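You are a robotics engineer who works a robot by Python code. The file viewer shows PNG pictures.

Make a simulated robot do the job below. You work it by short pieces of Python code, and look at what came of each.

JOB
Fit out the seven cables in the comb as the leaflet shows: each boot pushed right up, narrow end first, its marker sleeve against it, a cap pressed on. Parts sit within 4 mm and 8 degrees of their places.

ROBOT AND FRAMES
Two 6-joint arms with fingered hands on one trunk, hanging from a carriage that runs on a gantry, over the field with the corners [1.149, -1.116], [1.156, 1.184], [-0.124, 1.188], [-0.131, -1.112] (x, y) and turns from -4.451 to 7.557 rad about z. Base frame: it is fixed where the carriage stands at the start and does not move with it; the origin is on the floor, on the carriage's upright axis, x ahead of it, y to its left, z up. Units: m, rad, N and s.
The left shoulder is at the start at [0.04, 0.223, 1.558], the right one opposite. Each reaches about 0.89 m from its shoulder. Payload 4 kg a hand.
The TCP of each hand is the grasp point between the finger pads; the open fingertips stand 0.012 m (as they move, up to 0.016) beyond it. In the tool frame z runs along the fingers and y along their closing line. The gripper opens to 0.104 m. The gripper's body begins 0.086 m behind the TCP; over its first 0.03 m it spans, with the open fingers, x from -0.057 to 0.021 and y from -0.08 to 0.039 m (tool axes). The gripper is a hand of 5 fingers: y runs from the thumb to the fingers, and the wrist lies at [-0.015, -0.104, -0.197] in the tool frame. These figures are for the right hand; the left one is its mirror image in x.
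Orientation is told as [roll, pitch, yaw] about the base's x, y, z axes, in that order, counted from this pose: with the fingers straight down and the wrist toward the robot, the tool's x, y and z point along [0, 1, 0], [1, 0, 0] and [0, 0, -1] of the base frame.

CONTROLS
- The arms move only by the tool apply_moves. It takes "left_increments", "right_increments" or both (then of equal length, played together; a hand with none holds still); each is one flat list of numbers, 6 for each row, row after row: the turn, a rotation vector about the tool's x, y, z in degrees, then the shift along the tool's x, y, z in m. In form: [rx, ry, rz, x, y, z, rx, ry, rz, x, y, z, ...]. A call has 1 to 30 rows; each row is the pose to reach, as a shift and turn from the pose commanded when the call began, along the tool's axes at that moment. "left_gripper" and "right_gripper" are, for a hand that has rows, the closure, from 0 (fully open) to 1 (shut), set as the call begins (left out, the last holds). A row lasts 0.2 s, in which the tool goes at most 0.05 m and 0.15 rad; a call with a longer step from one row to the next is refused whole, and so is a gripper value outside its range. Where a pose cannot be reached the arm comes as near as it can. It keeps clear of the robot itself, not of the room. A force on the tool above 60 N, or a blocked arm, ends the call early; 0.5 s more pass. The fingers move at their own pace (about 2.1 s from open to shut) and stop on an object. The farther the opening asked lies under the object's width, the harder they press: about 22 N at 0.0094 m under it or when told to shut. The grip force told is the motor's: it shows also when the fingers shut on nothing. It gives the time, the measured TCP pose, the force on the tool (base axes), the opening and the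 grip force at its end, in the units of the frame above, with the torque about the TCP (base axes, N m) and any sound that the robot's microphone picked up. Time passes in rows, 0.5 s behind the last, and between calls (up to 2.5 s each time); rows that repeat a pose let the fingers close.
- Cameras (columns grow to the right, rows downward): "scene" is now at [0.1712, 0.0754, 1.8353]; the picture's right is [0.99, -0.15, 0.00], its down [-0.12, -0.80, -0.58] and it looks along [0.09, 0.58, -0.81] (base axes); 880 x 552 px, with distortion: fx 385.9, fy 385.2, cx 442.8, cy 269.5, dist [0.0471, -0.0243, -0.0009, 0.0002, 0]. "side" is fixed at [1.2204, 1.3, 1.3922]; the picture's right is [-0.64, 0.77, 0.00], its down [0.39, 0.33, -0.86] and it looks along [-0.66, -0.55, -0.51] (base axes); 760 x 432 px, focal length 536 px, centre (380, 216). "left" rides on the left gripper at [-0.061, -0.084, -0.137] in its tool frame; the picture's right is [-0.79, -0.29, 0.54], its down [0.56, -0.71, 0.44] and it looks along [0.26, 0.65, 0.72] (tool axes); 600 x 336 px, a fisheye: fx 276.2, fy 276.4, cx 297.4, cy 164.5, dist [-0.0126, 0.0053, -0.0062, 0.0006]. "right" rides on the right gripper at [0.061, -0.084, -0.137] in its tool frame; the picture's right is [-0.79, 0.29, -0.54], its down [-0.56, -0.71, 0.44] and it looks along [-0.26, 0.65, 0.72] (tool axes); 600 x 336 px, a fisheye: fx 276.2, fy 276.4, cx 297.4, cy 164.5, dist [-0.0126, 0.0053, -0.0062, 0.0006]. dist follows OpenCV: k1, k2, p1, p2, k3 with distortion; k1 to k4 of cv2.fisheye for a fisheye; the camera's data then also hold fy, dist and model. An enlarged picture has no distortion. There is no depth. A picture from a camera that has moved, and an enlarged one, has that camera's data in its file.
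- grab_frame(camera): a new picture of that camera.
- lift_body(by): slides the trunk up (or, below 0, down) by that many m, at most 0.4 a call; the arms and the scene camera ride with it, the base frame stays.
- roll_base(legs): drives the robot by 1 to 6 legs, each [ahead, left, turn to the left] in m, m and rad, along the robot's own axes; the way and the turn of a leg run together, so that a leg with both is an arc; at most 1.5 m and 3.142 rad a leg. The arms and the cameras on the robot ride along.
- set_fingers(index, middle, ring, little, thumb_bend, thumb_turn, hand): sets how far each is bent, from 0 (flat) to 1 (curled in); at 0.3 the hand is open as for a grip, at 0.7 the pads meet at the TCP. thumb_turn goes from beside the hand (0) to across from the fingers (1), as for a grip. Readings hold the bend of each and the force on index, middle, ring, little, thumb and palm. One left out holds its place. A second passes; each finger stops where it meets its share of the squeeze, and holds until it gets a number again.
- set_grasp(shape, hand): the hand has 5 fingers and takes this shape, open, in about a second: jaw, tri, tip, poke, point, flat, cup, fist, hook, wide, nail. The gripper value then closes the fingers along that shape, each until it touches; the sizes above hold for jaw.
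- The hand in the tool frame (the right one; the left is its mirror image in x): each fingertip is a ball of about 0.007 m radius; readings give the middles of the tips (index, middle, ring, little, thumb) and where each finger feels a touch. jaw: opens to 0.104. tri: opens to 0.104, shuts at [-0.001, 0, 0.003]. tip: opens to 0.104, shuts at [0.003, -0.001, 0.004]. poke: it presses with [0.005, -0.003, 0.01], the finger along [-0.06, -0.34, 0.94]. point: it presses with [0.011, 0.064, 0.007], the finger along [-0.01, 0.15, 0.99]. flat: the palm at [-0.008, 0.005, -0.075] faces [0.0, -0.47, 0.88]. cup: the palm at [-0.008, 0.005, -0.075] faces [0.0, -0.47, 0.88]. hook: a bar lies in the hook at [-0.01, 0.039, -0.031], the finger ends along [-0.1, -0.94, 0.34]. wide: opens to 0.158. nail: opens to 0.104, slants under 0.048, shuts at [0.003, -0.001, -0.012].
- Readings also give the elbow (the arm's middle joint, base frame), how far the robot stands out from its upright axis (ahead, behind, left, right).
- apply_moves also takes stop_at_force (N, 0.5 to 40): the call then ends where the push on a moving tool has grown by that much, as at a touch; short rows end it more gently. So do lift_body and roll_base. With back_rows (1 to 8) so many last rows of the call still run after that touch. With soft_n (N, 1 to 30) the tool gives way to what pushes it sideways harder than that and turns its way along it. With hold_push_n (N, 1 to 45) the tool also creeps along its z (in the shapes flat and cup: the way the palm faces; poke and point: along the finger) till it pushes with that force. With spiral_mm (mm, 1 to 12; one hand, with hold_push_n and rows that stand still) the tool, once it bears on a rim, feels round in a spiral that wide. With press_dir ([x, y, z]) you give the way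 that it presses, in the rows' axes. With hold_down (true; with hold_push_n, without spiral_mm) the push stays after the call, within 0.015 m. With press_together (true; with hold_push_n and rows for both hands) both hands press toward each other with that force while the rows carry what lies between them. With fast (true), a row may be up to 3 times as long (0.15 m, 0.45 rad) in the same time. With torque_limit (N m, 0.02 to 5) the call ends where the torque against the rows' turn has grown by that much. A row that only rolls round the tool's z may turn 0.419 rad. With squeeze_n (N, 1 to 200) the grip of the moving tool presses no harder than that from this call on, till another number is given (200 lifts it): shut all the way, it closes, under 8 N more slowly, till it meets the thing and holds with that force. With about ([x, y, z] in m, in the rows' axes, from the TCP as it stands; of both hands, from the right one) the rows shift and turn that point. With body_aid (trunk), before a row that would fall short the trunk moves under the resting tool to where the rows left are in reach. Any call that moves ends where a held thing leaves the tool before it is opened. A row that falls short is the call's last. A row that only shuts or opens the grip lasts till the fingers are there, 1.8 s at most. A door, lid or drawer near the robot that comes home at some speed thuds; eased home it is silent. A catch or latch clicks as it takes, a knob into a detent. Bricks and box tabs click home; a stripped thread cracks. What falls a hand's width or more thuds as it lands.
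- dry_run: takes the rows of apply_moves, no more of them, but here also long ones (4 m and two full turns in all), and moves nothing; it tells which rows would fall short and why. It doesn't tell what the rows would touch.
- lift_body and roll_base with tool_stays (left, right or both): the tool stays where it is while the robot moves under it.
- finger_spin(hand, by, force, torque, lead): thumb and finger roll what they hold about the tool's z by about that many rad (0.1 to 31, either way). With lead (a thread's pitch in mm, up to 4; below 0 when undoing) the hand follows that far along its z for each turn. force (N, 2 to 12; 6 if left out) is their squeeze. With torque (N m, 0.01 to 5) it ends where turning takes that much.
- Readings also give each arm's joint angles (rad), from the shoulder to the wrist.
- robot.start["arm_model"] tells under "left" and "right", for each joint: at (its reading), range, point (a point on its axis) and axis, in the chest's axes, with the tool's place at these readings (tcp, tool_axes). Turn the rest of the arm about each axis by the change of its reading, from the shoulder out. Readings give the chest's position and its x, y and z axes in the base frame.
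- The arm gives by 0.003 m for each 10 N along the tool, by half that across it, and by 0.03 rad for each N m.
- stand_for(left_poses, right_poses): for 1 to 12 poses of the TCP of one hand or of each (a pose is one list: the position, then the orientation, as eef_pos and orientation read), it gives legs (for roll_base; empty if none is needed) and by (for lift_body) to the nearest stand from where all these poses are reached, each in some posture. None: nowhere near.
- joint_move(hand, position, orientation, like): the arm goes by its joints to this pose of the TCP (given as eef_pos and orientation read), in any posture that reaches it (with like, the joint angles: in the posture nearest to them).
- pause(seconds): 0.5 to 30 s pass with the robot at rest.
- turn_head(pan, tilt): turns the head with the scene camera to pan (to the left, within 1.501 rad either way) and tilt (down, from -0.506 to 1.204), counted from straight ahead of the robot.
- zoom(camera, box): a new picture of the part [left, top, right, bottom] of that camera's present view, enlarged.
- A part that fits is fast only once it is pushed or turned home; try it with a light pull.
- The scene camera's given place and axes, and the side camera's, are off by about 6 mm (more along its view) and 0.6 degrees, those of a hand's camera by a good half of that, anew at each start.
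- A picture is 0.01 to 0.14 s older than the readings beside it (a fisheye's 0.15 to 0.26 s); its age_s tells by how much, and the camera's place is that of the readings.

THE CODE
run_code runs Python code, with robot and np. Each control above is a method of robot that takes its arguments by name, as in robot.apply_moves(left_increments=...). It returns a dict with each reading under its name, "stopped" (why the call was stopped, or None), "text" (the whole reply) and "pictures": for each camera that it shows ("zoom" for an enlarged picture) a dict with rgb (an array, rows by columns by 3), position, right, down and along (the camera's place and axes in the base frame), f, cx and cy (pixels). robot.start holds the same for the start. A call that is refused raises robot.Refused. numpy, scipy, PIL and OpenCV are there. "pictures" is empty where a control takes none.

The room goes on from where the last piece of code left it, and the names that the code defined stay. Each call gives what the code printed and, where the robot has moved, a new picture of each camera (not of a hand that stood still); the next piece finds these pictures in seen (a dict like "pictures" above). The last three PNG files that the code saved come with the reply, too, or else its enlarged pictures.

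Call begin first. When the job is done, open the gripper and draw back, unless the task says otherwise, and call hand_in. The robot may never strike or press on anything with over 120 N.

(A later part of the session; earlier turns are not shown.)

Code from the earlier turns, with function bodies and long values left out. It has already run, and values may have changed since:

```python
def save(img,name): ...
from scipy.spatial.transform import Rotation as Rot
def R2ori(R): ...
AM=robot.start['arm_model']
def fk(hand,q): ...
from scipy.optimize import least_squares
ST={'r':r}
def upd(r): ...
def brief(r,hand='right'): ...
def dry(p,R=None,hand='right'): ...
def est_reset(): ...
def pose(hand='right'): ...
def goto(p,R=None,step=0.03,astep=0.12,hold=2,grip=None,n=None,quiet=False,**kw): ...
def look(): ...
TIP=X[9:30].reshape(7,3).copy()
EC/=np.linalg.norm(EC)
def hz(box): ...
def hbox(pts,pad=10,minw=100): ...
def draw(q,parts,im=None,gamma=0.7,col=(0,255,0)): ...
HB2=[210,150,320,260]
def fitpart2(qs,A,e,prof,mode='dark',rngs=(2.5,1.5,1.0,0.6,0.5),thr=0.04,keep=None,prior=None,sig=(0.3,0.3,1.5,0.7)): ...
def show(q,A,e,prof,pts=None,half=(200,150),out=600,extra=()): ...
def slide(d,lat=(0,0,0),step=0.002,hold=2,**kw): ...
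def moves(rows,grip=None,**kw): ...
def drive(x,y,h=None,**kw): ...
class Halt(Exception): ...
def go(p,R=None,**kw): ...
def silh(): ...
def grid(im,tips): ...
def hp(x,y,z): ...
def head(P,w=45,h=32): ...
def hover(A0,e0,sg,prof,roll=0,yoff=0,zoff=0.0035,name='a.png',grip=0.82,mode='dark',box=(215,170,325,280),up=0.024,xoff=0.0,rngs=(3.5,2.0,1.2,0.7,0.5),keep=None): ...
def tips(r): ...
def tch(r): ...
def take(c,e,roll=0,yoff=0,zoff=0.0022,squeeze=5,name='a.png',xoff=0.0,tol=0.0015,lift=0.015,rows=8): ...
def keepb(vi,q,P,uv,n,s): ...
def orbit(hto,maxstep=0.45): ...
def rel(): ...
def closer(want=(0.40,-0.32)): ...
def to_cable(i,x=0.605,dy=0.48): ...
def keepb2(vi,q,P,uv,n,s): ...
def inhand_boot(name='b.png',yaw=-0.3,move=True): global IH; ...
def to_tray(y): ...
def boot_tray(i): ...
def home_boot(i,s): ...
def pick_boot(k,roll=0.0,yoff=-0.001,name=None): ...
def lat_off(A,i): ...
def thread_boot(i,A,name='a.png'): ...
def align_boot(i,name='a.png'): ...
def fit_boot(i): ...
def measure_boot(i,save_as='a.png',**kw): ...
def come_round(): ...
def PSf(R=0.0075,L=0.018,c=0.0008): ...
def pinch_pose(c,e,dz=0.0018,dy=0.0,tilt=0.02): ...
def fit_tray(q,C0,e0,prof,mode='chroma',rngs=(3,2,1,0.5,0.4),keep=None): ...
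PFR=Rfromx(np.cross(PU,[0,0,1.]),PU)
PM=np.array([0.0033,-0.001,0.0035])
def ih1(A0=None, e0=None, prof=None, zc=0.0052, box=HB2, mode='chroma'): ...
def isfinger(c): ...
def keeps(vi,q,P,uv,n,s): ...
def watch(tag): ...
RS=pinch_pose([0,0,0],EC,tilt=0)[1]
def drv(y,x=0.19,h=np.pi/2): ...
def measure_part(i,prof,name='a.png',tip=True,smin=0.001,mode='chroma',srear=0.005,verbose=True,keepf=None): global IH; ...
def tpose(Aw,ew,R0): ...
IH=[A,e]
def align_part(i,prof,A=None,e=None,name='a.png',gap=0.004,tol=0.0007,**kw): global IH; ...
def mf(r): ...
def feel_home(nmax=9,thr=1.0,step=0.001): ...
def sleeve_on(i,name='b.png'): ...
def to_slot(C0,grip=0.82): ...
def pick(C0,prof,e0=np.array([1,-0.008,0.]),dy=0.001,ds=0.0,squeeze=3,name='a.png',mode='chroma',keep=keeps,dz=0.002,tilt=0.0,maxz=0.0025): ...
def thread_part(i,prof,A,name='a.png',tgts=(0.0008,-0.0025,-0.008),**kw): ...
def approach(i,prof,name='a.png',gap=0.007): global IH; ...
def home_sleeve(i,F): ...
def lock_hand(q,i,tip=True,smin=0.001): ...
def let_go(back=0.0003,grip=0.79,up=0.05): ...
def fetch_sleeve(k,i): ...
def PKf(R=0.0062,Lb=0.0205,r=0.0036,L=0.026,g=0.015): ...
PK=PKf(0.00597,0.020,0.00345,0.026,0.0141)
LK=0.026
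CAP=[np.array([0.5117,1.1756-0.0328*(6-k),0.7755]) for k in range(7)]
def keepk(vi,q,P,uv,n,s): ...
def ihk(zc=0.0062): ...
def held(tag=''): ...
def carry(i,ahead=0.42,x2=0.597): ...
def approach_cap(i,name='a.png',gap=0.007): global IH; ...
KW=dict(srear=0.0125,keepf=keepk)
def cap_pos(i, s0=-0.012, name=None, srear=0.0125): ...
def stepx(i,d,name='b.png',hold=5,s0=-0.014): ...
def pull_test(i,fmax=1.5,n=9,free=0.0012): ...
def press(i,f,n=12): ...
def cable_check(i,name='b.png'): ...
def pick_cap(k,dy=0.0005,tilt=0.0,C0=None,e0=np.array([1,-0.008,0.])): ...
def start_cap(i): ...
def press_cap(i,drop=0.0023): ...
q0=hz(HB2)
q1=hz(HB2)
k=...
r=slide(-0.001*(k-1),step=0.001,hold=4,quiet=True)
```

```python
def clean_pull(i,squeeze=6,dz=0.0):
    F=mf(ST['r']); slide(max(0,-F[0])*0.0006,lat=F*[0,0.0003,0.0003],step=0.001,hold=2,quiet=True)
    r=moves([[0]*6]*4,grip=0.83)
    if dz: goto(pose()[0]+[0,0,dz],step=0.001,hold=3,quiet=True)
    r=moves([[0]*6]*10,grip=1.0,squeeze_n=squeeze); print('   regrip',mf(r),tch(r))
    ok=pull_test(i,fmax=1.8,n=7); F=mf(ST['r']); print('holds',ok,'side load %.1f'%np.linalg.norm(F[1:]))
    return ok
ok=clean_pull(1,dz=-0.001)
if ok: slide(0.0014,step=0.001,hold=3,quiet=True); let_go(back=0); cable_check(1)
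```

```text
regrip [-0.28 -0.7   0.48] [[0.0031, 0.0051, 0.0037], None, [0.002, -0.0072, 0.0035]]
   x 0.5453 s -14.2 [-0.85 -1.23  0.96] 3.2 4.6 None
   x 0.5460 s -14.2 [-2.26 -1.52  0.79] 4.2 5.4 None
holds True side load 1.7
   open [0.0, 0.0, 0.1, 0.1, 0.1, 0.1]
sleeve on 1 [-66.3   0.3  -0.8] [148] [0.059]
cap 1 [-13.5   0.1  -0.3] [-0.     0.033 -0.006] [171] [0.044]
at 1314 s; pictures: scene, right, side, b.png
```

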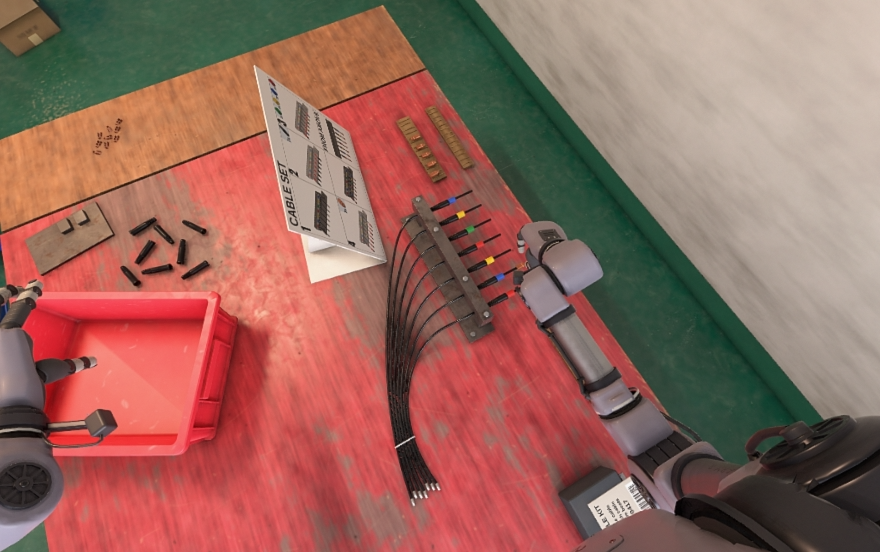

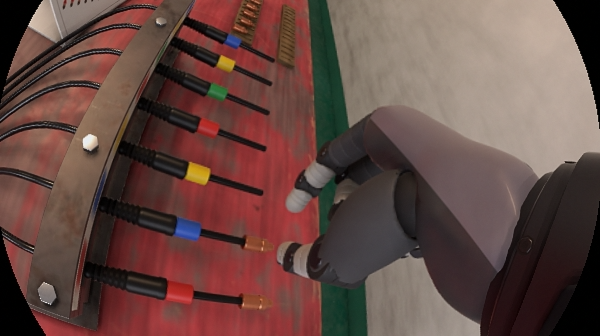

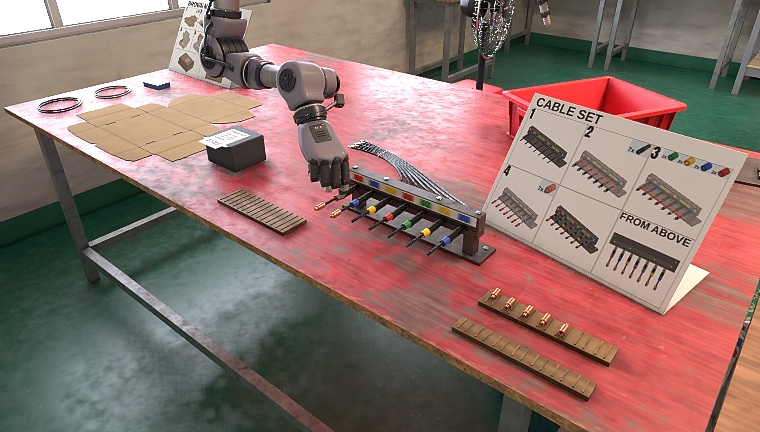

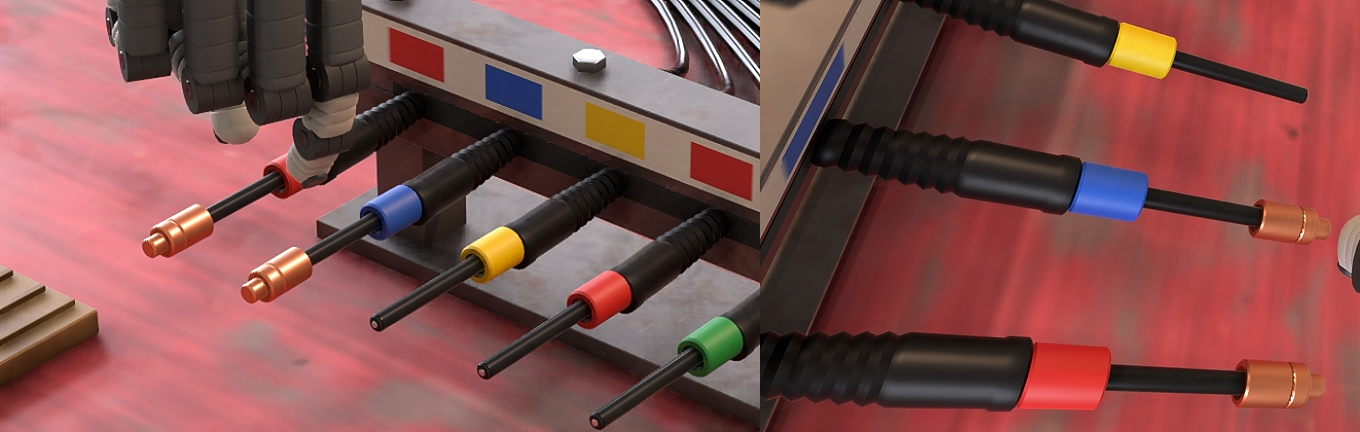

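```python
def ik_at(bx,by,bh,cz,p,R,q0):
    Rb=Rot.from_rotvec([0,0,bh]).as_matrix(); pc=Rb.T@(np.array(p)-[bx,by,cz]); Rc=Rb.T@R; rg=np.array(AM['right']['range']); idx=[0,1,3,4,5,6]
    def f(x):
        q=np.zeros(7); q[idx]=x; t,Rt,_=fk('right',q); return np.r_[t-pc,0.3*Rot.from_matrix(Rt@Rc.T).as_rotvec()]
    s=least_squares(f,np.clip(np.array(q0)[idx],rg[idx,0]+1e-4,rg[idx,1]-1e-4),bounds=(rg[idx,0],rg[idx,1])); q=np.zeros(7); q[idx]=s.x
    pts=[Rb@a+[bx,by,cz] for a in fk('right',q)[2]]
    return q,np.linalg.norm(s.fun),pts
q0=np.array(ST['r']['right_joint angles']); print(q0)
for (by,cz,bh) in [(0.72,1.409,np.pi/2),(0.80,1.409,np.pi/2),(0.80,1.50,np.pi/2)]:
  for sgn in (1,-1):
    q=q0.copy(); print('stand',by,cz,'dir',sgn)
    for a in np.linspace(0,np.pi,13):
        R=Rot.from_rotvec([0,0,sgn*a]).as_matrix()@RS; q,err,pts=ik_at(0.19,by,bh,cz,[0.53,1.11,0.79],R,q)
        if round(a/np.pi*12)%2==0: print('  %.2f'%a,np.round(q,2),'err %.4f'%err,'elbow',np.round(pts[3],2),'wrist',np.round(pts[5],2))
```

```text
[-0.204  0.152  0.     1.855 -0.14  -1.049  0.442]
stand 0.72 1.409 dir 1
  0.00 [-0.24  0.12  0.    1.59 -0.11 -0.73  0.38] err 0.0000 elbow [0.45 0.71 1.07] wrist [0.52 1.01 0.99]
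  0.52 [-0.23  0.28  0.    1.64  0.49 -0.78 -0.35] err 0.0000 elbow [0.51 0.71 1.08] wrist [0.57 1.01 0.99]
  1.05 [-0.12  0.4   0.    1.55  0.93 -1.01 -0.99] err 0.0000 elbow [0.55 0.75 1.09] wrist [0.61 1.05 0.99]
  1.57 [ 0.05  0.41  0.    1.36  1.06 -1.36 -1.51] err 0.0000 elbow [0.55 0.81 1.09] wrist [0.63 1.1  0.99]
  2.09 [ 0.25  0.33  0.    1.13  0.91 -1.67 -2.  ] err 0.0000 elbow [0.52 0.87 1.1 ] wrist [0.63 1.15 0.99]
  2.62 [ 0.4   0.22  0.    0.92  0.6  -1.85 -2.49] err 0.0000 elbow [0.49 0.92 1.11] wrist [0.59 1.19 0.99]
  3.14 [ 0.46  0.12  0.    0.8   0.22 -1.9  -2.97] err 0.0000 elbow [0.45 0.94 1.12] wrist [0.54 1.21 0.99]
stand 0.72 1.409 dir -1
  0.00 [-0.24  0.12  0.    1.59 -0.11 -0.73  0.38] err 0.0000 elbow [0.45 0.71 1.07] wrist [0.52 1.01 0.99]
  0.52 [-0.19  0.    0.    1.49 -0.57 -0.9   1.05] err 0.0000 elbow [0.41 0.73 1.07] wrist [0.47 1.03 0.99]
  1.05 [-0.06 -0.06  0.    1.35 -0.74 -1.2   1.54] err 0.0000 elbow [0.39 0.77 1.06] wrist [0.43 1.07 0.99]
  1.57 [ 0.1  -0.08  0.    1.18 -0.7  -1.5   1.97] err 0.0000 elbow [0.39 0.82 1.07] wrist [0.43 1.12 0.99]
  2.09 [ 0.26 -0.04  0.    1.   -0.48 -1.74  2.41] err 0.0000 elbow [0.4  0.88 1.08] wrist [0.45 1.17 0.99]
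  2.62 [ 0.4   0.02  0.    0.85 -0.15 -1.87  2.86] err 0.0000 elbow [0.42 0.92 1.1 ] wrist [0.49 1.21 0.99]
  3.14 [ 0.82  0.17  0.    0.03  0.23 -1.55  3.  ] err 0.0588 elbow [0.47 1.03 1.2 ] wrist [0.59 1.22 0.97]
stand 0.8 1.409 dir 1
  0.00 [-0.47  0.14  0.    1.74 -0.15 -0.66  0.45] err 0.0000 elbow [0.46 0.71 1.09] wrist [0.52 1.01 0.99]
  0.52 [-0.47  0.33  0.    1.79  0.48 -0.69 -0.3 ] err 0.0000 elbow [0.52 0.72 1.1 ] wrist [0.57 1.01 0.99]
  1.05 [-0.38  0.48  0.    1.74  0.98 -0.9  -0.95] err 0.0000 elbow [0.57 0.75 1.11] wrist [0.61 1.05 0.99]
  1.57 [-0.22  0.49  0.    1.61  1.14 -1.26 -1.46] err 0.0000 elbow [0.58 0.8  1.11] wrist [0.63 1.1  0.99]
  2.09 [-0.04  0.41  0.    1.46  1.03 -1.64 -1.9 ] err 0.0000 elbow [0.55 0.86 1.09] wrist [0.63 1.15 0.99]
  2.62 [ 0.09  0.28  0.    1.34  0.72 -1.92 -2.37] err 0.0000 elbow [0.51 0.9  1.08] wrist [0.59 1.19 0.99]
  3.14 [ 0.15  0.14  0.    1.23  0.28 -2.01 -2.91] err 0.0070 elbow [0.46 0.92 1.08] wrist [0.54 1.21 0.98]
stand 0.8 1.409 dir -1
  0.00 [-0.47  0.14  0.    1.74 -0.15 -0.66  0.45] err 0.0000 elbow [0.46 0.71 1.09] wrist [0.52 1.01 0.99]
  0.52 [-0.41  0.01  0.    1.65 -0.59 -0.85  1.09] err 0.0000 elbow [0.42 0.73 1.08] wrist [0.47 1.03 0.99]
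  1.05 [-0.29 -0.07  0.    1.56 -0.76 -1.17  1.55] err 0.0000 elbow [0.39 0.77 1.07] wrist [0.43 1.07 0.99]
  1.57 [-0.14 -0.09  0.    1.43 -0.72 -1.51  1.95] err 0.0000 elbow [0.38 0.82 1.07] wrist [0.43 1.12 0.99]
  2.09 [ 0.01 -0.05  0.    1.32 -0.5  -1.79  2.37] err 0.0000 elbow [0.39 0.87 1.07] wrist [0.45 1.17 0.99]
  2.62 [ 0.11  0.03  0.    1.25 -0.15 -1.98  2.85] err 0.0000 elbow [0.42 0.91 1.07] wrist [0.49 1.21 0.99]
  3.14 [ 0.73  0.19  0.    0.03  0.26 -1.55  3.  ] err 0.0788 elbow [0.48 1.09 1.18] wrist [0.6  1.26 0.94]
stand 0.8 1.5 dir 1
  0.00 [-0.34  0.1   0.    1.31 -0.27 -0.36  0.55] err 0.0000 elbow [0.45 0.76 1.17] wrist [0.52 1.01 0.99]
  0.52 [-0.32  0.24  0.    1.42  0.64 -0.51 -0.58] err 0.0000 elbow [0.5  0.76 1.17] wrist [0.57 1.01 0.99]
  1.05 [-0.21  0.36  0.    1.34  1.07 -0.82 -1.28] err 0.0000 elbow [0.53 0.8  1.18] wrist [0.61 1.05 0.99]
  1.57 [-0.04  0.36  0.    1.15  1.11 -1.18 -1.77] err 0.0000 elbow [0.54 0.86 1.18] wrist [0.63 1.1  0.99]
  2.09 [ 0.15  0.3   0.    0.93  0.91 -1.46 -2.21] err 0.0000 elbow [0.52 0.92 1.18] wrist [0.63 1.15 0.99]
  2.62 [ 0.31  0.21  0.    0.71  0.58 -1.59 -2.64] err 0.0000 elbow [0.48 0.97 1.19] wrist [0.59 1.19 0.99]
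  3.14 [ 0.34  0.11  0.    0.65  0.21 -1.63 -3.  ] err 0.0037 elbow [0.45 0.98 1.19] wrist [0.54 1.21 0.99]
stand 0.8 1.5 dir -1
  0.00 [-0.34  0.1   0.    1.31 -0.27 -0.36  0.55] err 0.0000 elbow [0.45 0.76 1.17] wrist [0.52 1.01 0.99]
  0.52 [-0.29  0.03  0.    1.21 -0.81 -0.59  1.41] err 0.0000 elbow [0.42 0.77 1.16] wrist [0.47 1.03 0.99]
  1.05 [-0.18 -0.04  0.    1.12 -0.86 -0.95  1.82] err 0.0000 elbow [0.4  0.81 1.16] wrist [0.43 1.07 0.99]
  1.57 [-0.03 -0.07  0.    0.99 -0.73 -1.26  2.17] err 0.0000 elbow [0.39 0.86 1.16] wrist [0.43 1.12 0.99]
  2.09 [ 0.14 -0.04  0.    0.84 -0.48 -1.49  2.53] err 0.0000 elbow [0.4  0.92 1.16] wrist [0.45 1.17 0.99]
  2.62 [ 0.28  0.02  0.    0.69 -0.15 -1.6   2.91] err 0.0000 elbow [0.42 0.96 1.18] wrist [0.49 1.21 0.99]
  3.14 [ 0.63  0.16  0.    0.03  0.28 -1.34  3.  ] err 0.0456 elbow [0.47 1.06 1.24] wrist [0.58 1.21 0.98]
at 1314 s; pictures: none, as the robot has not moved
```

```python
BH=1.82
for (bx,by) in [(0.27,0.66),(0.25,0.68)]:
    q=q0.copy(); print(bx,by)
    for a in np.linspace(0,np.pi,7):
        R=Rot.from_rotvec([0,0,a]).as_matrix()@RS; q,err,pts=ik_at(bx,by,BH,1.409,[0.51,1.11,0.785],R,q)
        print('  %.2f'%a,np.round(q,2),'err %.4f'%err,'elbow',np.round(pts[3],2),'wrist',np.round(pts[5],2))
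p=pose()[0]; go([0.585,p[1]+0.01,0.885],RS,hold=0,quiet=True,grip=0.83)
drv(0.66); go([0.56,1.11,0.885],RS,hold=0,quiet=True)
drive(0.25,0.68,BH,tool_stays='right'); brief(ST['r'])
go([0.53,1.11,0.87],RS,hold=1)
RREV=Rot.from_rotvec([0,0,np.pi]).as_matrix()@RS
rows=[[0,0,-np.degrees(a),0,0,0] for a in np.linspace(0,np.pi-0.001,25)[1:]]
print(robot.dry_run(right_increments=np.ravel(rows).tolist())['text'])
```

```text
0.27 0.66
  0.00 [-0.26  0.07  0.    1.55 -0.37 -0.76  0.74] err 0.0000 elbow [0.51 0.7  1.07] wrist [0.5  1.01 0.98]
  0.52 [-0.28  0.21  0.    1.64  0.21 -0.71 -0.  ] err 0.0000 elbow [0.56 0.71 1.08] wrist [0.55 1.01 0.98]
  1.05 [-0.22  0.37  0.    1.62  0.77 -0.86 -0.71] err 0.0000 elbow [0.61 0.74 1.09] wrist [0.59 1.05 0.98]
  1.57 [-0.07  0.43  0.    1.47  1.06 -1.17 -1.29] err 0.0000 elbow [0.61 0.8  1.09] wrist [0.61 1.1  0.98]
  2.09 [ 0.12  0.39  0.    1.27  1.03 -1.52 -1.77] err 0.0000 elbow [0.59 0.85 1.1 ] wrist [0.61 1.15 0.98]
  2.62 [ 0.3   0.29  0.    1.05  0.78 -1.78 -2.25] err 0.0000 elbow [0.54 0.9  1.1 ] wrist [0.57 1.19 0.98]
  3.14 [ 0.4   0.18  0.    0.89  0.41 -1.9  -2.74] err 0.0000 elbow [0.5  0.92 1.11] wrist [0.52 1.21 0.98]
0.25 0.68
  0.00 [-0.33  0.11  0.    1.6  -0.34 -0.74  0.76] err 0.0000 elbow [0.51 0.71 1.08] wrist [0.5  1.01 0.98]
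  0.52 [-0.35  0.26  0.    1.67  0.25 -0.67  0.02] err 0.0000 elbow [0.56 0.71 1.09] wrist [0.55 1.01 0.98]
  1.05 [-0.29  0.43  0.    1.65  0.83 -0.81 -0.71] err 0.0000 elbow [0.61 0.75 1.1 ] wrist [0.59 1.05 0.98]
  1.57 [-0.15  0.49  0.    1.52  1.12 -1.13 -1.29] err 0.0000 elbow [0.62 0.8  1.1 ] wrist [0.61 1.1  0.98]
  2.09 [ 0.05  0.44  0.    1.33  1.09 -1.5  -1.77] err 0.0000 elbow [0.59 0.85 1.1 ] wrist [0.61 1.15 0.98]
  2.62 [ 0.21  0.33  0.    1.15  0.83 -1.79 -2.24] err 0.0000 elbow [0.54 0.9  1.1 ] wrist [0.57 1.19 0.98]
  3.14 [ 0.31  0.21  0.    1.02  0.46 -1.93 -2.73] err 0.0000 elbow [0.49 0.92 1.1 ] wrist [0.52 1.21 0.98]
base [0.1888, 0.6556, 1.572] stop None
base [0.2481, 0.6783, 1.814] stop None
t 1323.6 p [0.5614, 1.1084, 0.885] o [0.001, -0.001, 1.315] F [0.3, 0.8, 0.6] w 0.017 g 0.0 ff [0.1, 0.0, 0.1, 0.0, 0.1, 0.1] stop None
t 1324.6 p [0.5294, 1.1101, 0.8706] o [0.001, 0.001, 1.315] F [0.4, 0.1, 0.2] w 0.017 g 0.0 ff [0.0, 0.0, 0.0, 0.0, 0.1, 0.0] stop None
right hand would fall short: row 22, 23, 24 (row 22: joint 5 at its end (1 is at the shoulder); short by 0.002 m and 0.14 rad; the last pose is in reach with the trunk moved by 0.05 m; with body_aid the robot looks for a place from which the rows are in reach)
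right fingertips at the last pose, as now bent (base frame): [[0.532, 1.094, 0.866], [0.521, 1.117, 0.917], [0.506, 1.124, 0.925], [0.491, 1.131, 0.932], [0.534, 1.127, 0.867]]
at 1325 s; pictures: scene, right, left, side
```

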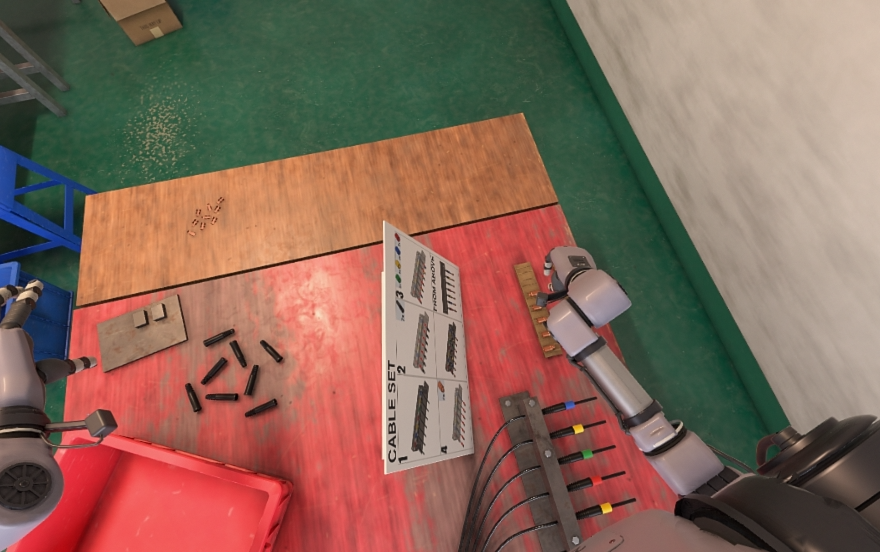

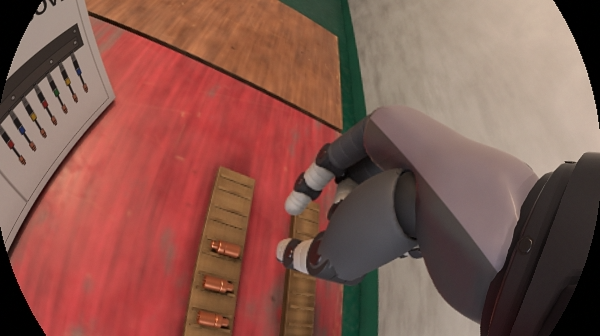

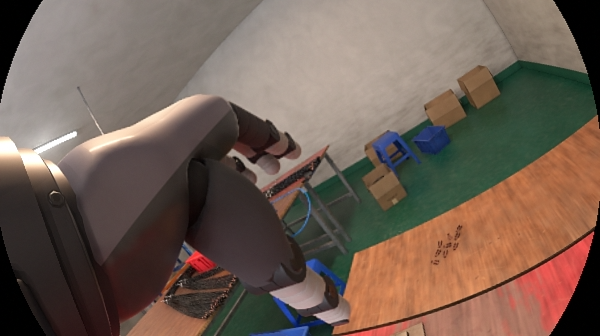

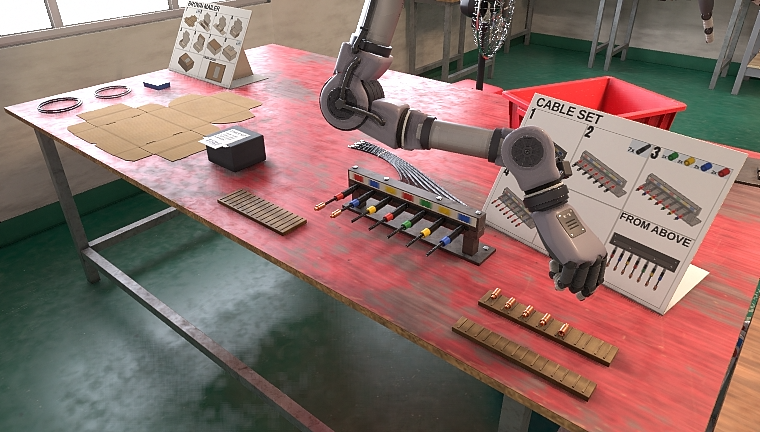

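```python
for cz in (1.45,1.47,1.49):
    for z in (0.785,0.835):
        q,err,pts=ik_at(0.248,0.678,1.814,cz,[0.515,1.11,z],RREV,[0.3,0.2,0,1.0,0.46,-1.9,-2.7]); print(cz,z,np.round(q,2),'%.4f'%err)
r=upd(robot.lift_body(by=0.06,tool_stays='right')); est_reset(); brief(r); print(r['chest position'])
go([0.53,1.11,0.832],RS,hold=1)
print(robot.dry_run(right_increments=np.ravel(rows).tolist())['text'])
```

```text
1.45 0.785 [ 0.44  0.19  0.    0.65  0.39 -1.72 -2.85] 0.0000
1.45 0.835 [ 0.31  0.23  0.    1.05  0.47 -1.96 -2.73] 0.0000
1.47 0.785 [ 0.61  0.18  0.    0.26  0.36 -1.51 -2.93] 0.0020
1.47 0.835 [ 0.35  0.21  0.    0.92  0.44 -1.88 -2.77] 0.0000
1.49 0.785 [ 0.59  0.18  0.    0.26  0.36 -1.46 -2.93] 0.0142
1.49 0.835 [ 0.4   0.2   0.    0.76  0.41 -1.78 -2.82] 0.0000
t 1326.1 p [0.5313, 1.11, 0.8691] o [0.001, 0.001, 1.315] F [0.2, 0.0, -0.2] w 0.017 g 0.0 ff [0.1, 0.1, 0.1, 0.0, 0.0, 0.0] stop None
[0.2484, 0.6789, 1.4662]
t 1327.8 p [0.5287, 1.1107, 0.8325] o [0.001, 0.001, 1.315] F [-0.3, -0.3, -1.1] w 0.017 g 0.0 ff [0.0, 0.0, 0.0, 0.1, 0.1, 0.1] stop None
every row is in reach
right fingertips at the last pose, as now bent (base frame): [[0.531, 1.094, 0.829], [0.519, 1.117, 0.88], [0.505, 1.124, 0.888], [0.49, 1.131, 0.895], [0.533, 1.127, 0.83]]
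at 1328 s; pictures: scene, right, left, side
```

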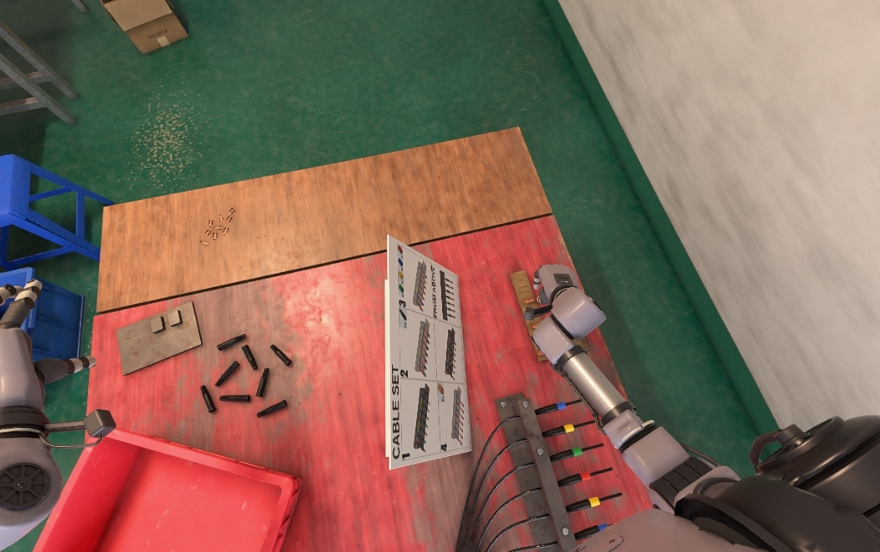

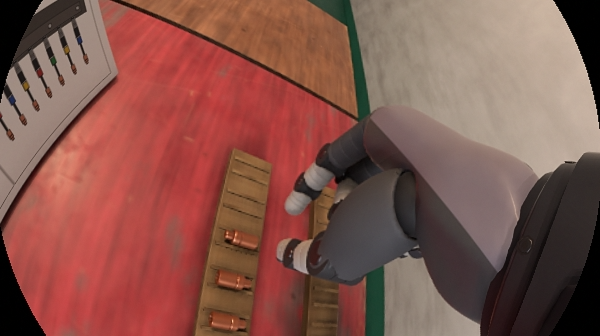

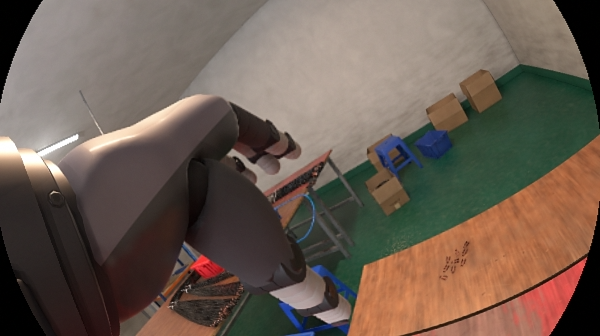

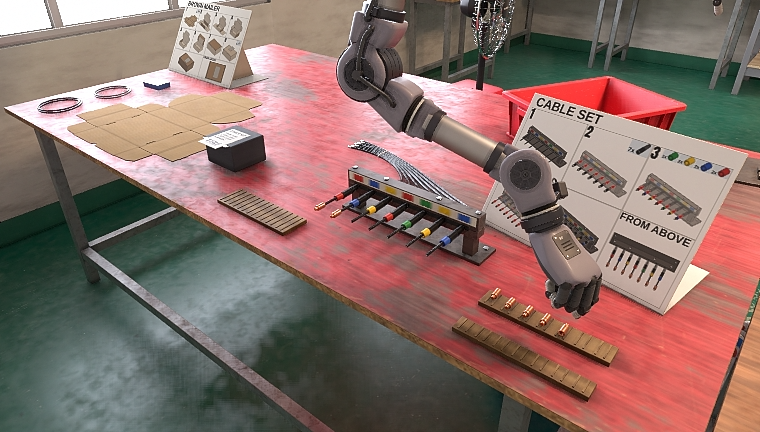

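```python
r=upd(robot.lift_body(by=-0.02,tool_stays='right')); est_reset(); print(r['chest position'])
go([0.53,1.11,0.822],RS,hold=1,quiet=True)
t=robot.dry_run(right_increments=np.ravel(rows).tolist())['text']; print(t)
if 'every row' in t:
    for a in (np.pi/3,2*np.pi/3,np.pi):
        r=go([0.53,1.11,0.822],Rot.from_rotvec([0,0,a]).as_matrix()@RS,astep=0.1,hold=1 if a>3 else 0); print(r['right_joint angles'],r['right_elbow'])
    C0=CAP[4]+[0,-0.001,0]; e0=np.array([-1,0.005,0.])
    P,R=pinch_pose(C0+e0*-0.003,e0,dz=0.002,tilt=0.0); print(P,R2ori(R)); dry(P,R)
    q=hz(hbox([C0+[0.02,0.02,0],C0-[0.02,0.045,0]])); save(draw(q,[(C0-e0*LK/2,e0,PK)]),'a.png')
```

```text
[0.2487, 0.6797, 1.4509]
every row is in reach
right fingertips at the last pose, as now bent (base frame): [[0.532, 1.093, 0.818], [0.521, 1.115, 0.869], [0.506, 1.122, 0.877], [0.491, 1.13, 0.884], [0.534, 1.125, 0.819]]
t 1332.2 p [0.5304, 1.1094, 0.8204] o [0.002, 0.002, 2.355] F [-0.3, -0.4, 0.9] w 0.017 g 0.1 ff [0.0, 0.0, 0.1, 0.0, 0.1, 0.1] stop None
[-0.291, 0.469, 0.0, 1.611, 0.902, -0.787, -0.747] [0.619, 0.7534, 1.1507]
t 1334.8 p [0.5293, 1.1102, 0.822] o [-0.003, 0.007, -2.879] F [0.1, -0.4, 0.3] w 0.017 g 0.0 ff [0.0, 0.0, 0.0, 0.0, 0.1, 0.0] stop None
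[0.052, 0.468, 0.0, 1.281, 1.112, -1.489, -1.813] [0.5954, 0.8532, 1.1464]
t 1337.6 p [0.5298, 1.1102, 0.8222] o [0.0, -0.002, -1.826] F [0.1, -0.4, 0.1] w 0.017 g 0.1 ff [0.0, 0.1, 0.0, 0.0, 0.1, 0.1] stop None
[0.325, 0.244, 0.0, 0.956, 0.464, -1.908, -2.779] [0.5024, 0.9251, 1.1458]
[0.5113 1.1089 0.781 ] [ 0.      0.     -1.8285]
every row is in reach
right fingertips at the last pose, as now bent (base frame): [[0.514, 1.092, 0.777], [0.502, 1.114, 0.828], [0.488, 1.121, 0.836], [0.473, 1.128, 0.843], [0.515, 1.124, 0.778]]
at 1338 s; pictures: scene, right, left, side, a.png
```

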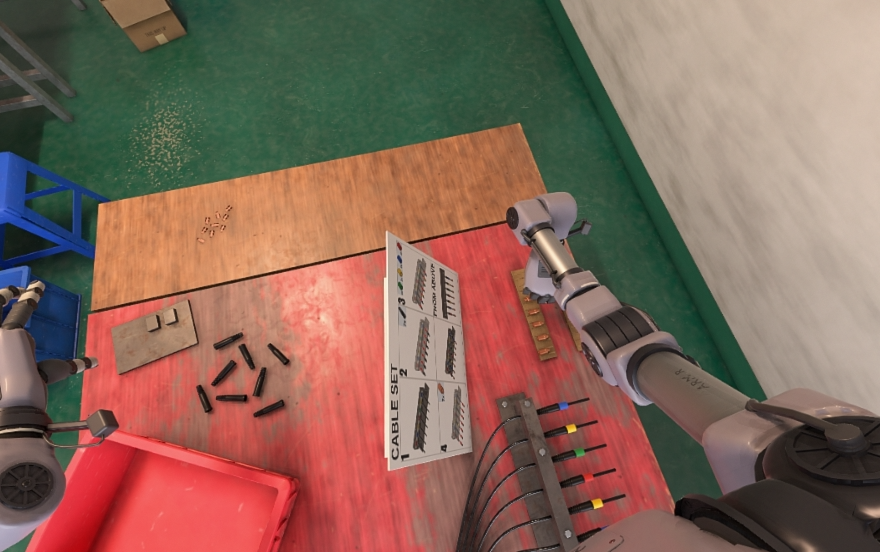

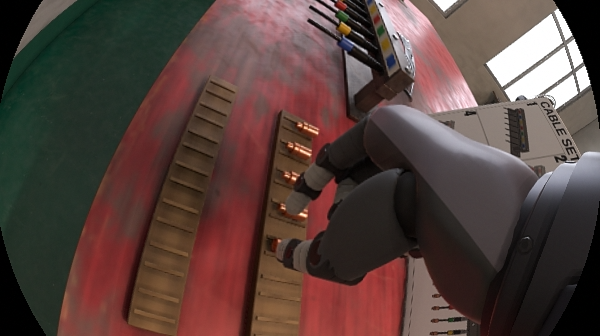

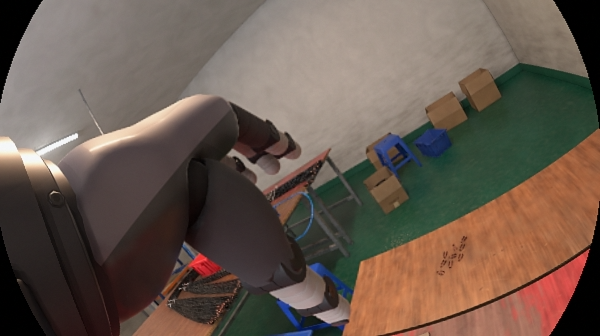

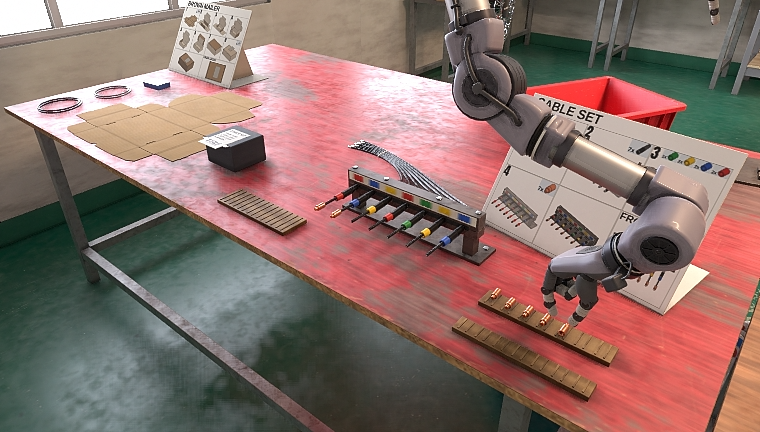

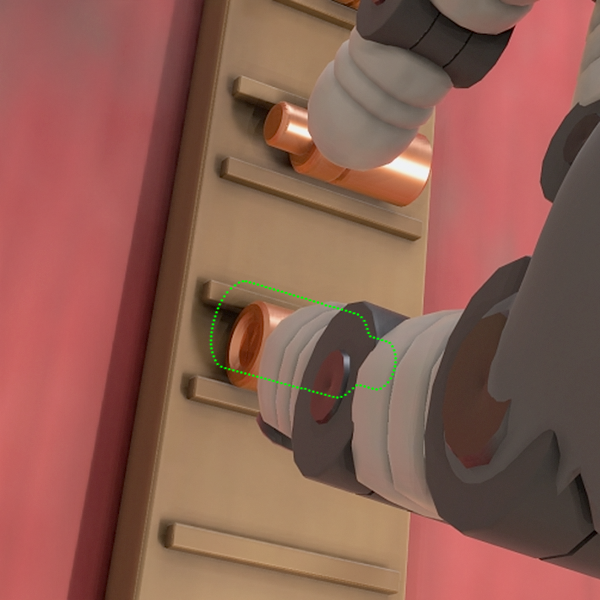

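```python
def pick_cap(k,dy=0.0005,tilt=0.0,C0=None,e0=np.array([1,-0.008,0.]),squeeze=2.2):
    C0=CAP[k] if C0 is None else C0
    C,e=pick(C0,PK,e0=e0,ds=-0.003,dz=0.003,dy=dy,keep=keepk,name='c.png',tilt=tilt,squeeze=squeeze)
    r=upd(robot.pause(seconds=2.0)); held('2s'); t=tch(r); print('   ',tips(r))
    if (t[0][2]+t[2][2])/2>0.0060 or max(r['right_finger forces'])>3.8: raise Halt('grip doubtful')
pick_cap(4,dy=0.0,C0=CAP[4]+[-0.003,0.0012,0],e0=np.array([-1,0.005,0.]))
```

```text
found [1.  0.9 0. ] [-1.      0.0064  0.    ] [104] [0.03]
t 1343.0 p [0.51, 1.1132, 0.7823] o [0.0, -0.001, -1.835] F [0.01, -0.12, 3.6] w 0.017 g 0.1 ff [0.4, 0.0, 0.0, 0.0, 3.0, 0.0] stop None
    [[0.0107, 0.0163, 0.0117], None, [0.0045, -0.0202, 0.012]] above plan -0.8
t 1345.2 p [0.5109, 1.1133, 0.7826] o [0.0, -0.003, -1.835] F [0.25, 0.02, 2.21] w 0.0053 g 2.2 ff [2.7, 0.1, 0.0, 0.0, 4.7, 0.0] stop None
    [[0.0048, 0.0081, 0.0054], None, [0.0014, -0.0052, 0.0073]]
t 1346.9 p [0.5085, 1.1118, 0.7875] o [0.0, -0.003, -1.835] F [0.24, -0.17, -0.14] w 0.0049 g 2.3 ff [2.3, 0.0, 0.0, 0.1, 2.8, 0.1] stop None
lifted held [[0.0044, 0.0079, 0.006], None, [0.0008, -0.0027, 0.0043]] [2.3, 0.0, 0.0, 0.1, 2.8, 0.1]
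2s held [[0.0044, 0.0078, 0.0066], None, [0.0009, -0.0026, 0.0048]] [2.4, 0.0, 0.0, 0.0, 2.7, 0.1]
    [[0.0073, 0.0134, 0.0042], [-0.0103, -0.004, -0.0527], [0.0004, -0.0081, 0.0026]]
at 1349 s; pictures: scene, right, side, c.png
```

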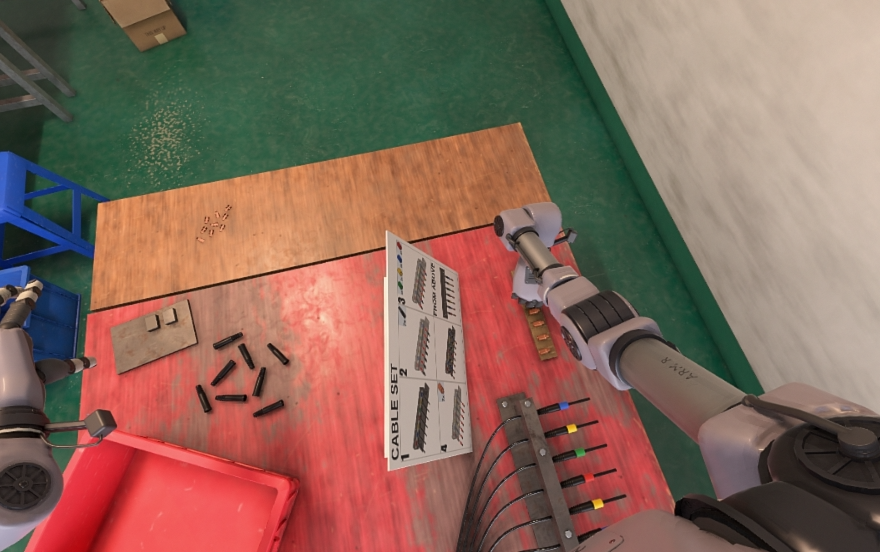

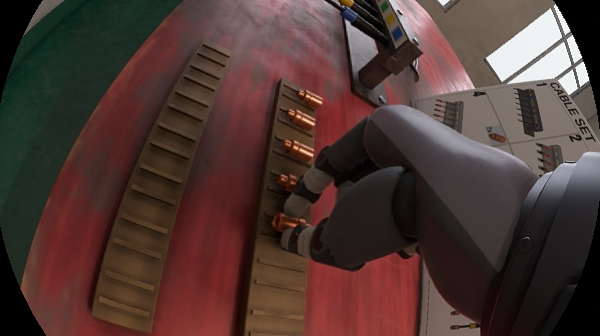

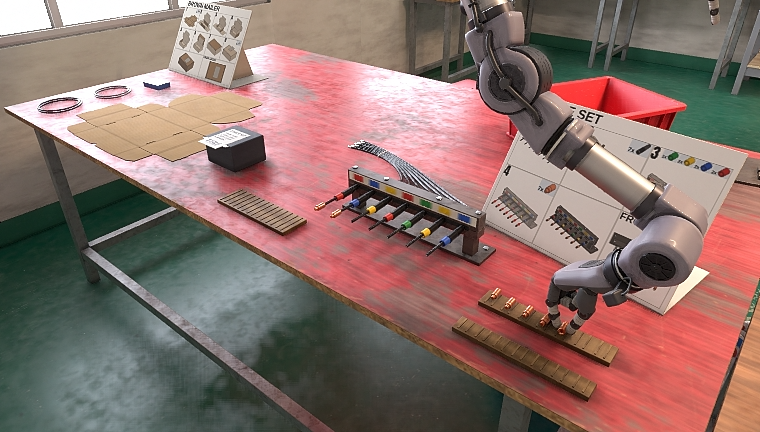

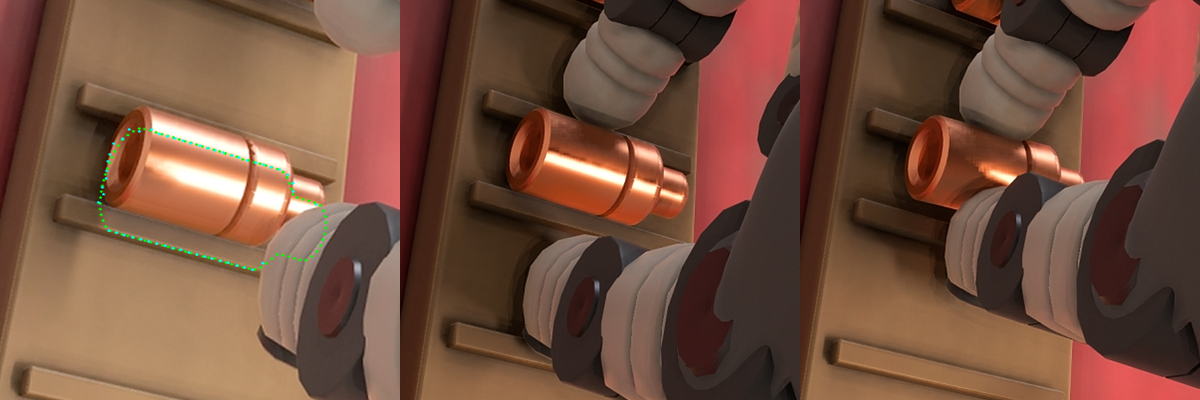

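```python
go(pose()[0]+[0,0,0.012],step=0.005,hold=0,quiet=True)
go([0.545,1.12,0.798],RREV,step=0.01,hold=0,quiet=True); held('0')
for a in (2*np.pi/3,np.pi/3,0):
    r=go([0.55,1.12,0.798],Rot.from_rotvec([0,0,a]).as_matrix()@RS,astep=0.08,hold=0,quiet=True); held('%.1f'%a)
r=upd(robot.lift_body(by=1.409-ST['r']['chest position'][2],tool_stays='right')); est_reset(); brief(r); held('trunk')
drive(0.19,0.70,np.pi/2,tool_stays='right'); brief(ST['r']); held('base')
def ihk(zc=0.0064):
    t=tch(ST['r']); m=(np.array(t[0])+t[2])/2
    e0=-PFR[:,0]; A0=np.array([PM[0],m[1],zc])-e0*0.010
    return ih1(A0,e0,PK,zc=zc)
A,e,info,q,(Aw,ew)=ihk(); print(A,e,info); save(show(q,Aw,ew,PK,fitpart2.pts[0],half=(150,120),out=600),'a.png')
```

```text
0 held [[0.0041, 0.0075, 0.0059], None, [0.0012, -0.0027, 0.0052]] [2.5, 0.0, 0.0, 0.1, 2.6, 0.1]
2.1 held [[0.0044, 0.008, 0.0055], None, [0.0016, -0.003, 0.0047]] [2.4, 0.0, 0.1, 0.1, 2.6, 0.0]
1.0 held [[0.0055, 0.0076, 0.0063], None, [0.0015, -0.0025, 0.0047]] [2.3, 0.1, 0.0, 0.0, 2.5, 0.1]
0.0 held [[0.0053, 0.008, 0.0056], None, [0.001, -0.0022, 0.0048]] [2.2, 0.0, 0.1, 0.0, 2.4, 0.0]
t 1362.2 p [0.5492, 1.1207, 0.7991] o [0.001, -0.004, 1.314] F [-0.6, -0.2, -0.1] w 0.0051 g 2.3 ff [2.2, 0.0, 0.1, 0.0, 2.3, 0.0] stop None
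trunk held [[0.0047, 0.0074, 0.0059], None, [0.0018, -0.0022, 0.0048]] [2.2, 0.0, 0.1, 0.0, 2.3, 0.0]
base [0.1921, 0.6998, 1.576] stop None
t 1366.2 p [0.549, 1.1211, 0.7987] o [-0.001, 0.0, 1.314] F [0.2, -0.1, -0.8] w 0.0051 g 2.4 ff [2.1, 0.0, 0.0, 0.0, 2.5, 0.1] stop None
base held [[0.0047, 0.0079, 0.0059], None, [0.0026, -0.0021, 0.0054]] [2.1, 0.0, 0.0, 0.0, 2.5, 0.1]
[ 0.0134 -0.0007  0.0081] [-0.9619  0.2392 -0.1323] {'n': [116], 'med': [0.087], 'nu': [[-0.08, -0.0, -0.0, -0.17]], 'sd': [0.1, 0.2, 0.44, 29.2, 21.96]}
at 1366 s; pictures: scene, right, left, side, a.png
```

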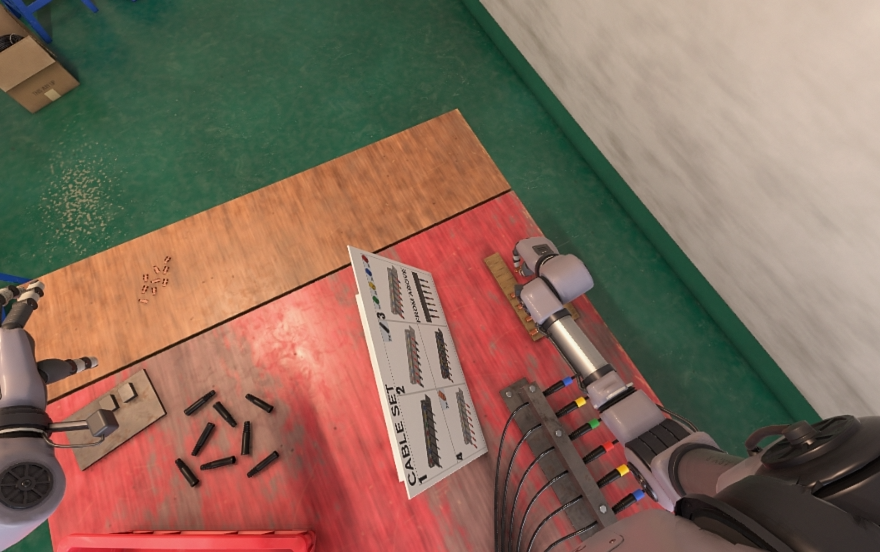

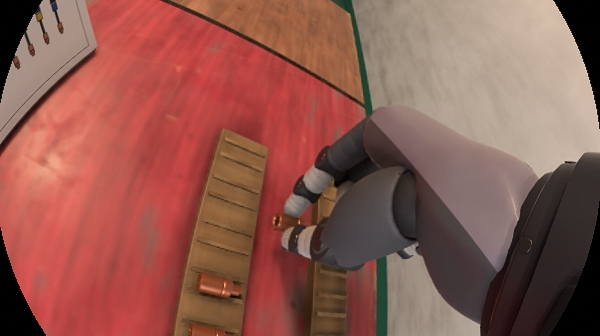

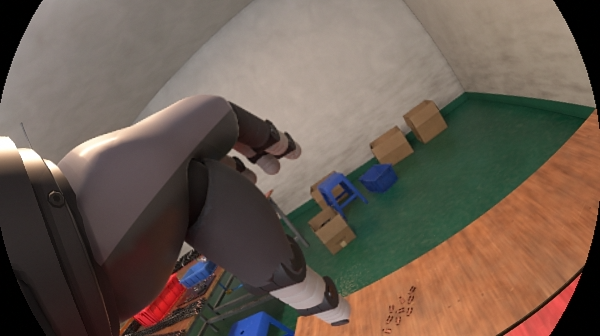

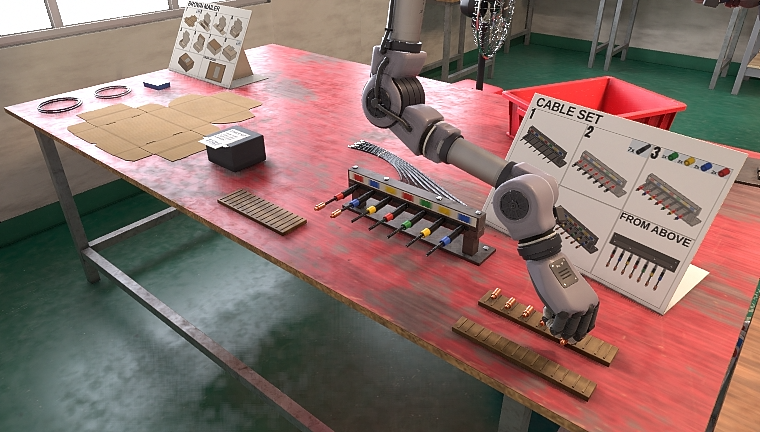

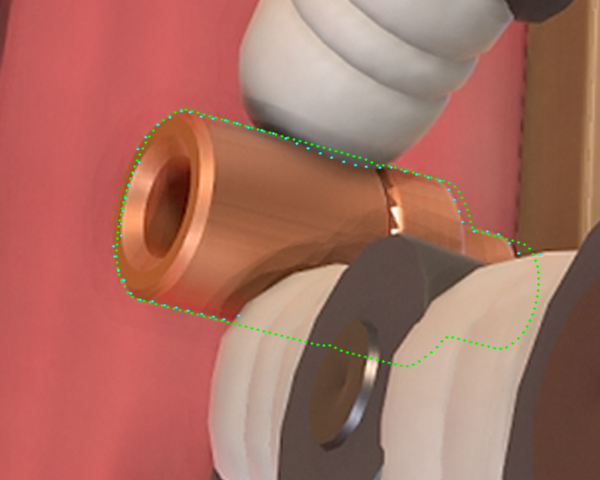

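```python
def approach_cap(i,name='a.png',gap=0.008):
    global IH
    t=tch(ST['r']); m=(np.array(t[0])+t[2])/2; e0=-PFR[:,0]; A0=np.array([PM[0],m[1],0.0066])-e0*0.010
    q=hz(HB2); P_,R_=pose(); Aw,ew=P_+R_@A0,R_@e0
    A,e,info=fitpart2([q],Aw,ew,PK,mode='chroma',rngs=(2,1,0.5,0.4),keep=keepk,sig=(0.1,0.01,0.1,0.1),prior=lambda A,e:np.r_[(A-Aw)/0.005,(R_[:,2]@(A-Aw))/0.0001,(e-ew)/0.08,R_[:,2]@(e-ew)/0.004])
    IH=[R_.T@(A-P_),R_.T@e]; print('in hand',IH,info['n'],info['med'])
    P,R=tpose(TIP[i]+EC*gap,EC,RS); go(P,R,step=0.008,astep=0.06,hold=4,quiet=True); look()
    return measure_part(i,PK,name,**KW)
carry(2); A,e=approach_cap(2)
```

```text
a held [[0.0049, 0.0077, 0.0064], None, [0.0015, -0.0018, 0.0048]] [2.2, 0.1, 0.1, 0.0, 2.4, 0.1]
base [0.1836, 0.5136, 1.579] stop None
b held [[0.0043, 0.008, 0.0057], None, [0.0018, -0.0016, 0.0057]] [2.2, 0.1, 0.1, 0.0, 2.4, 0.0]
base [0.1941, 0.249, 1.58] stop None
c held [[0.0048, 0.0076, 0.0066], None, [0.0009, -0.0021, 0.0056]] [2.2, 0.0, 0.0, 0.1, 2.4, 0.1]
d held [[0.0054, 0.0084, 0.0053], None, [0.0026, -0.0015, 0.0047]] [2.2, 0.0, 0.1, 0.0, 2.3, 0.0]
in hand [array([ 0.0136, -0.0015,  0.0066]), array([-0.9524,  0.3049,  0.0007])] [113] [0.034]
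offset [ 8.95  0.87 -0.17] dir [-0.     0.017 -0.027] n [112, 82] [0.038, 0.052] nu [-0.23, -0.0, -0.95, -0.01] lock [-0.4 -0.4 -0. ] [213] depth shift 0.4 in hand [13.4 -1.3  6.9]
at 1376 s; pictures: scene, right, left, side, a.png
```

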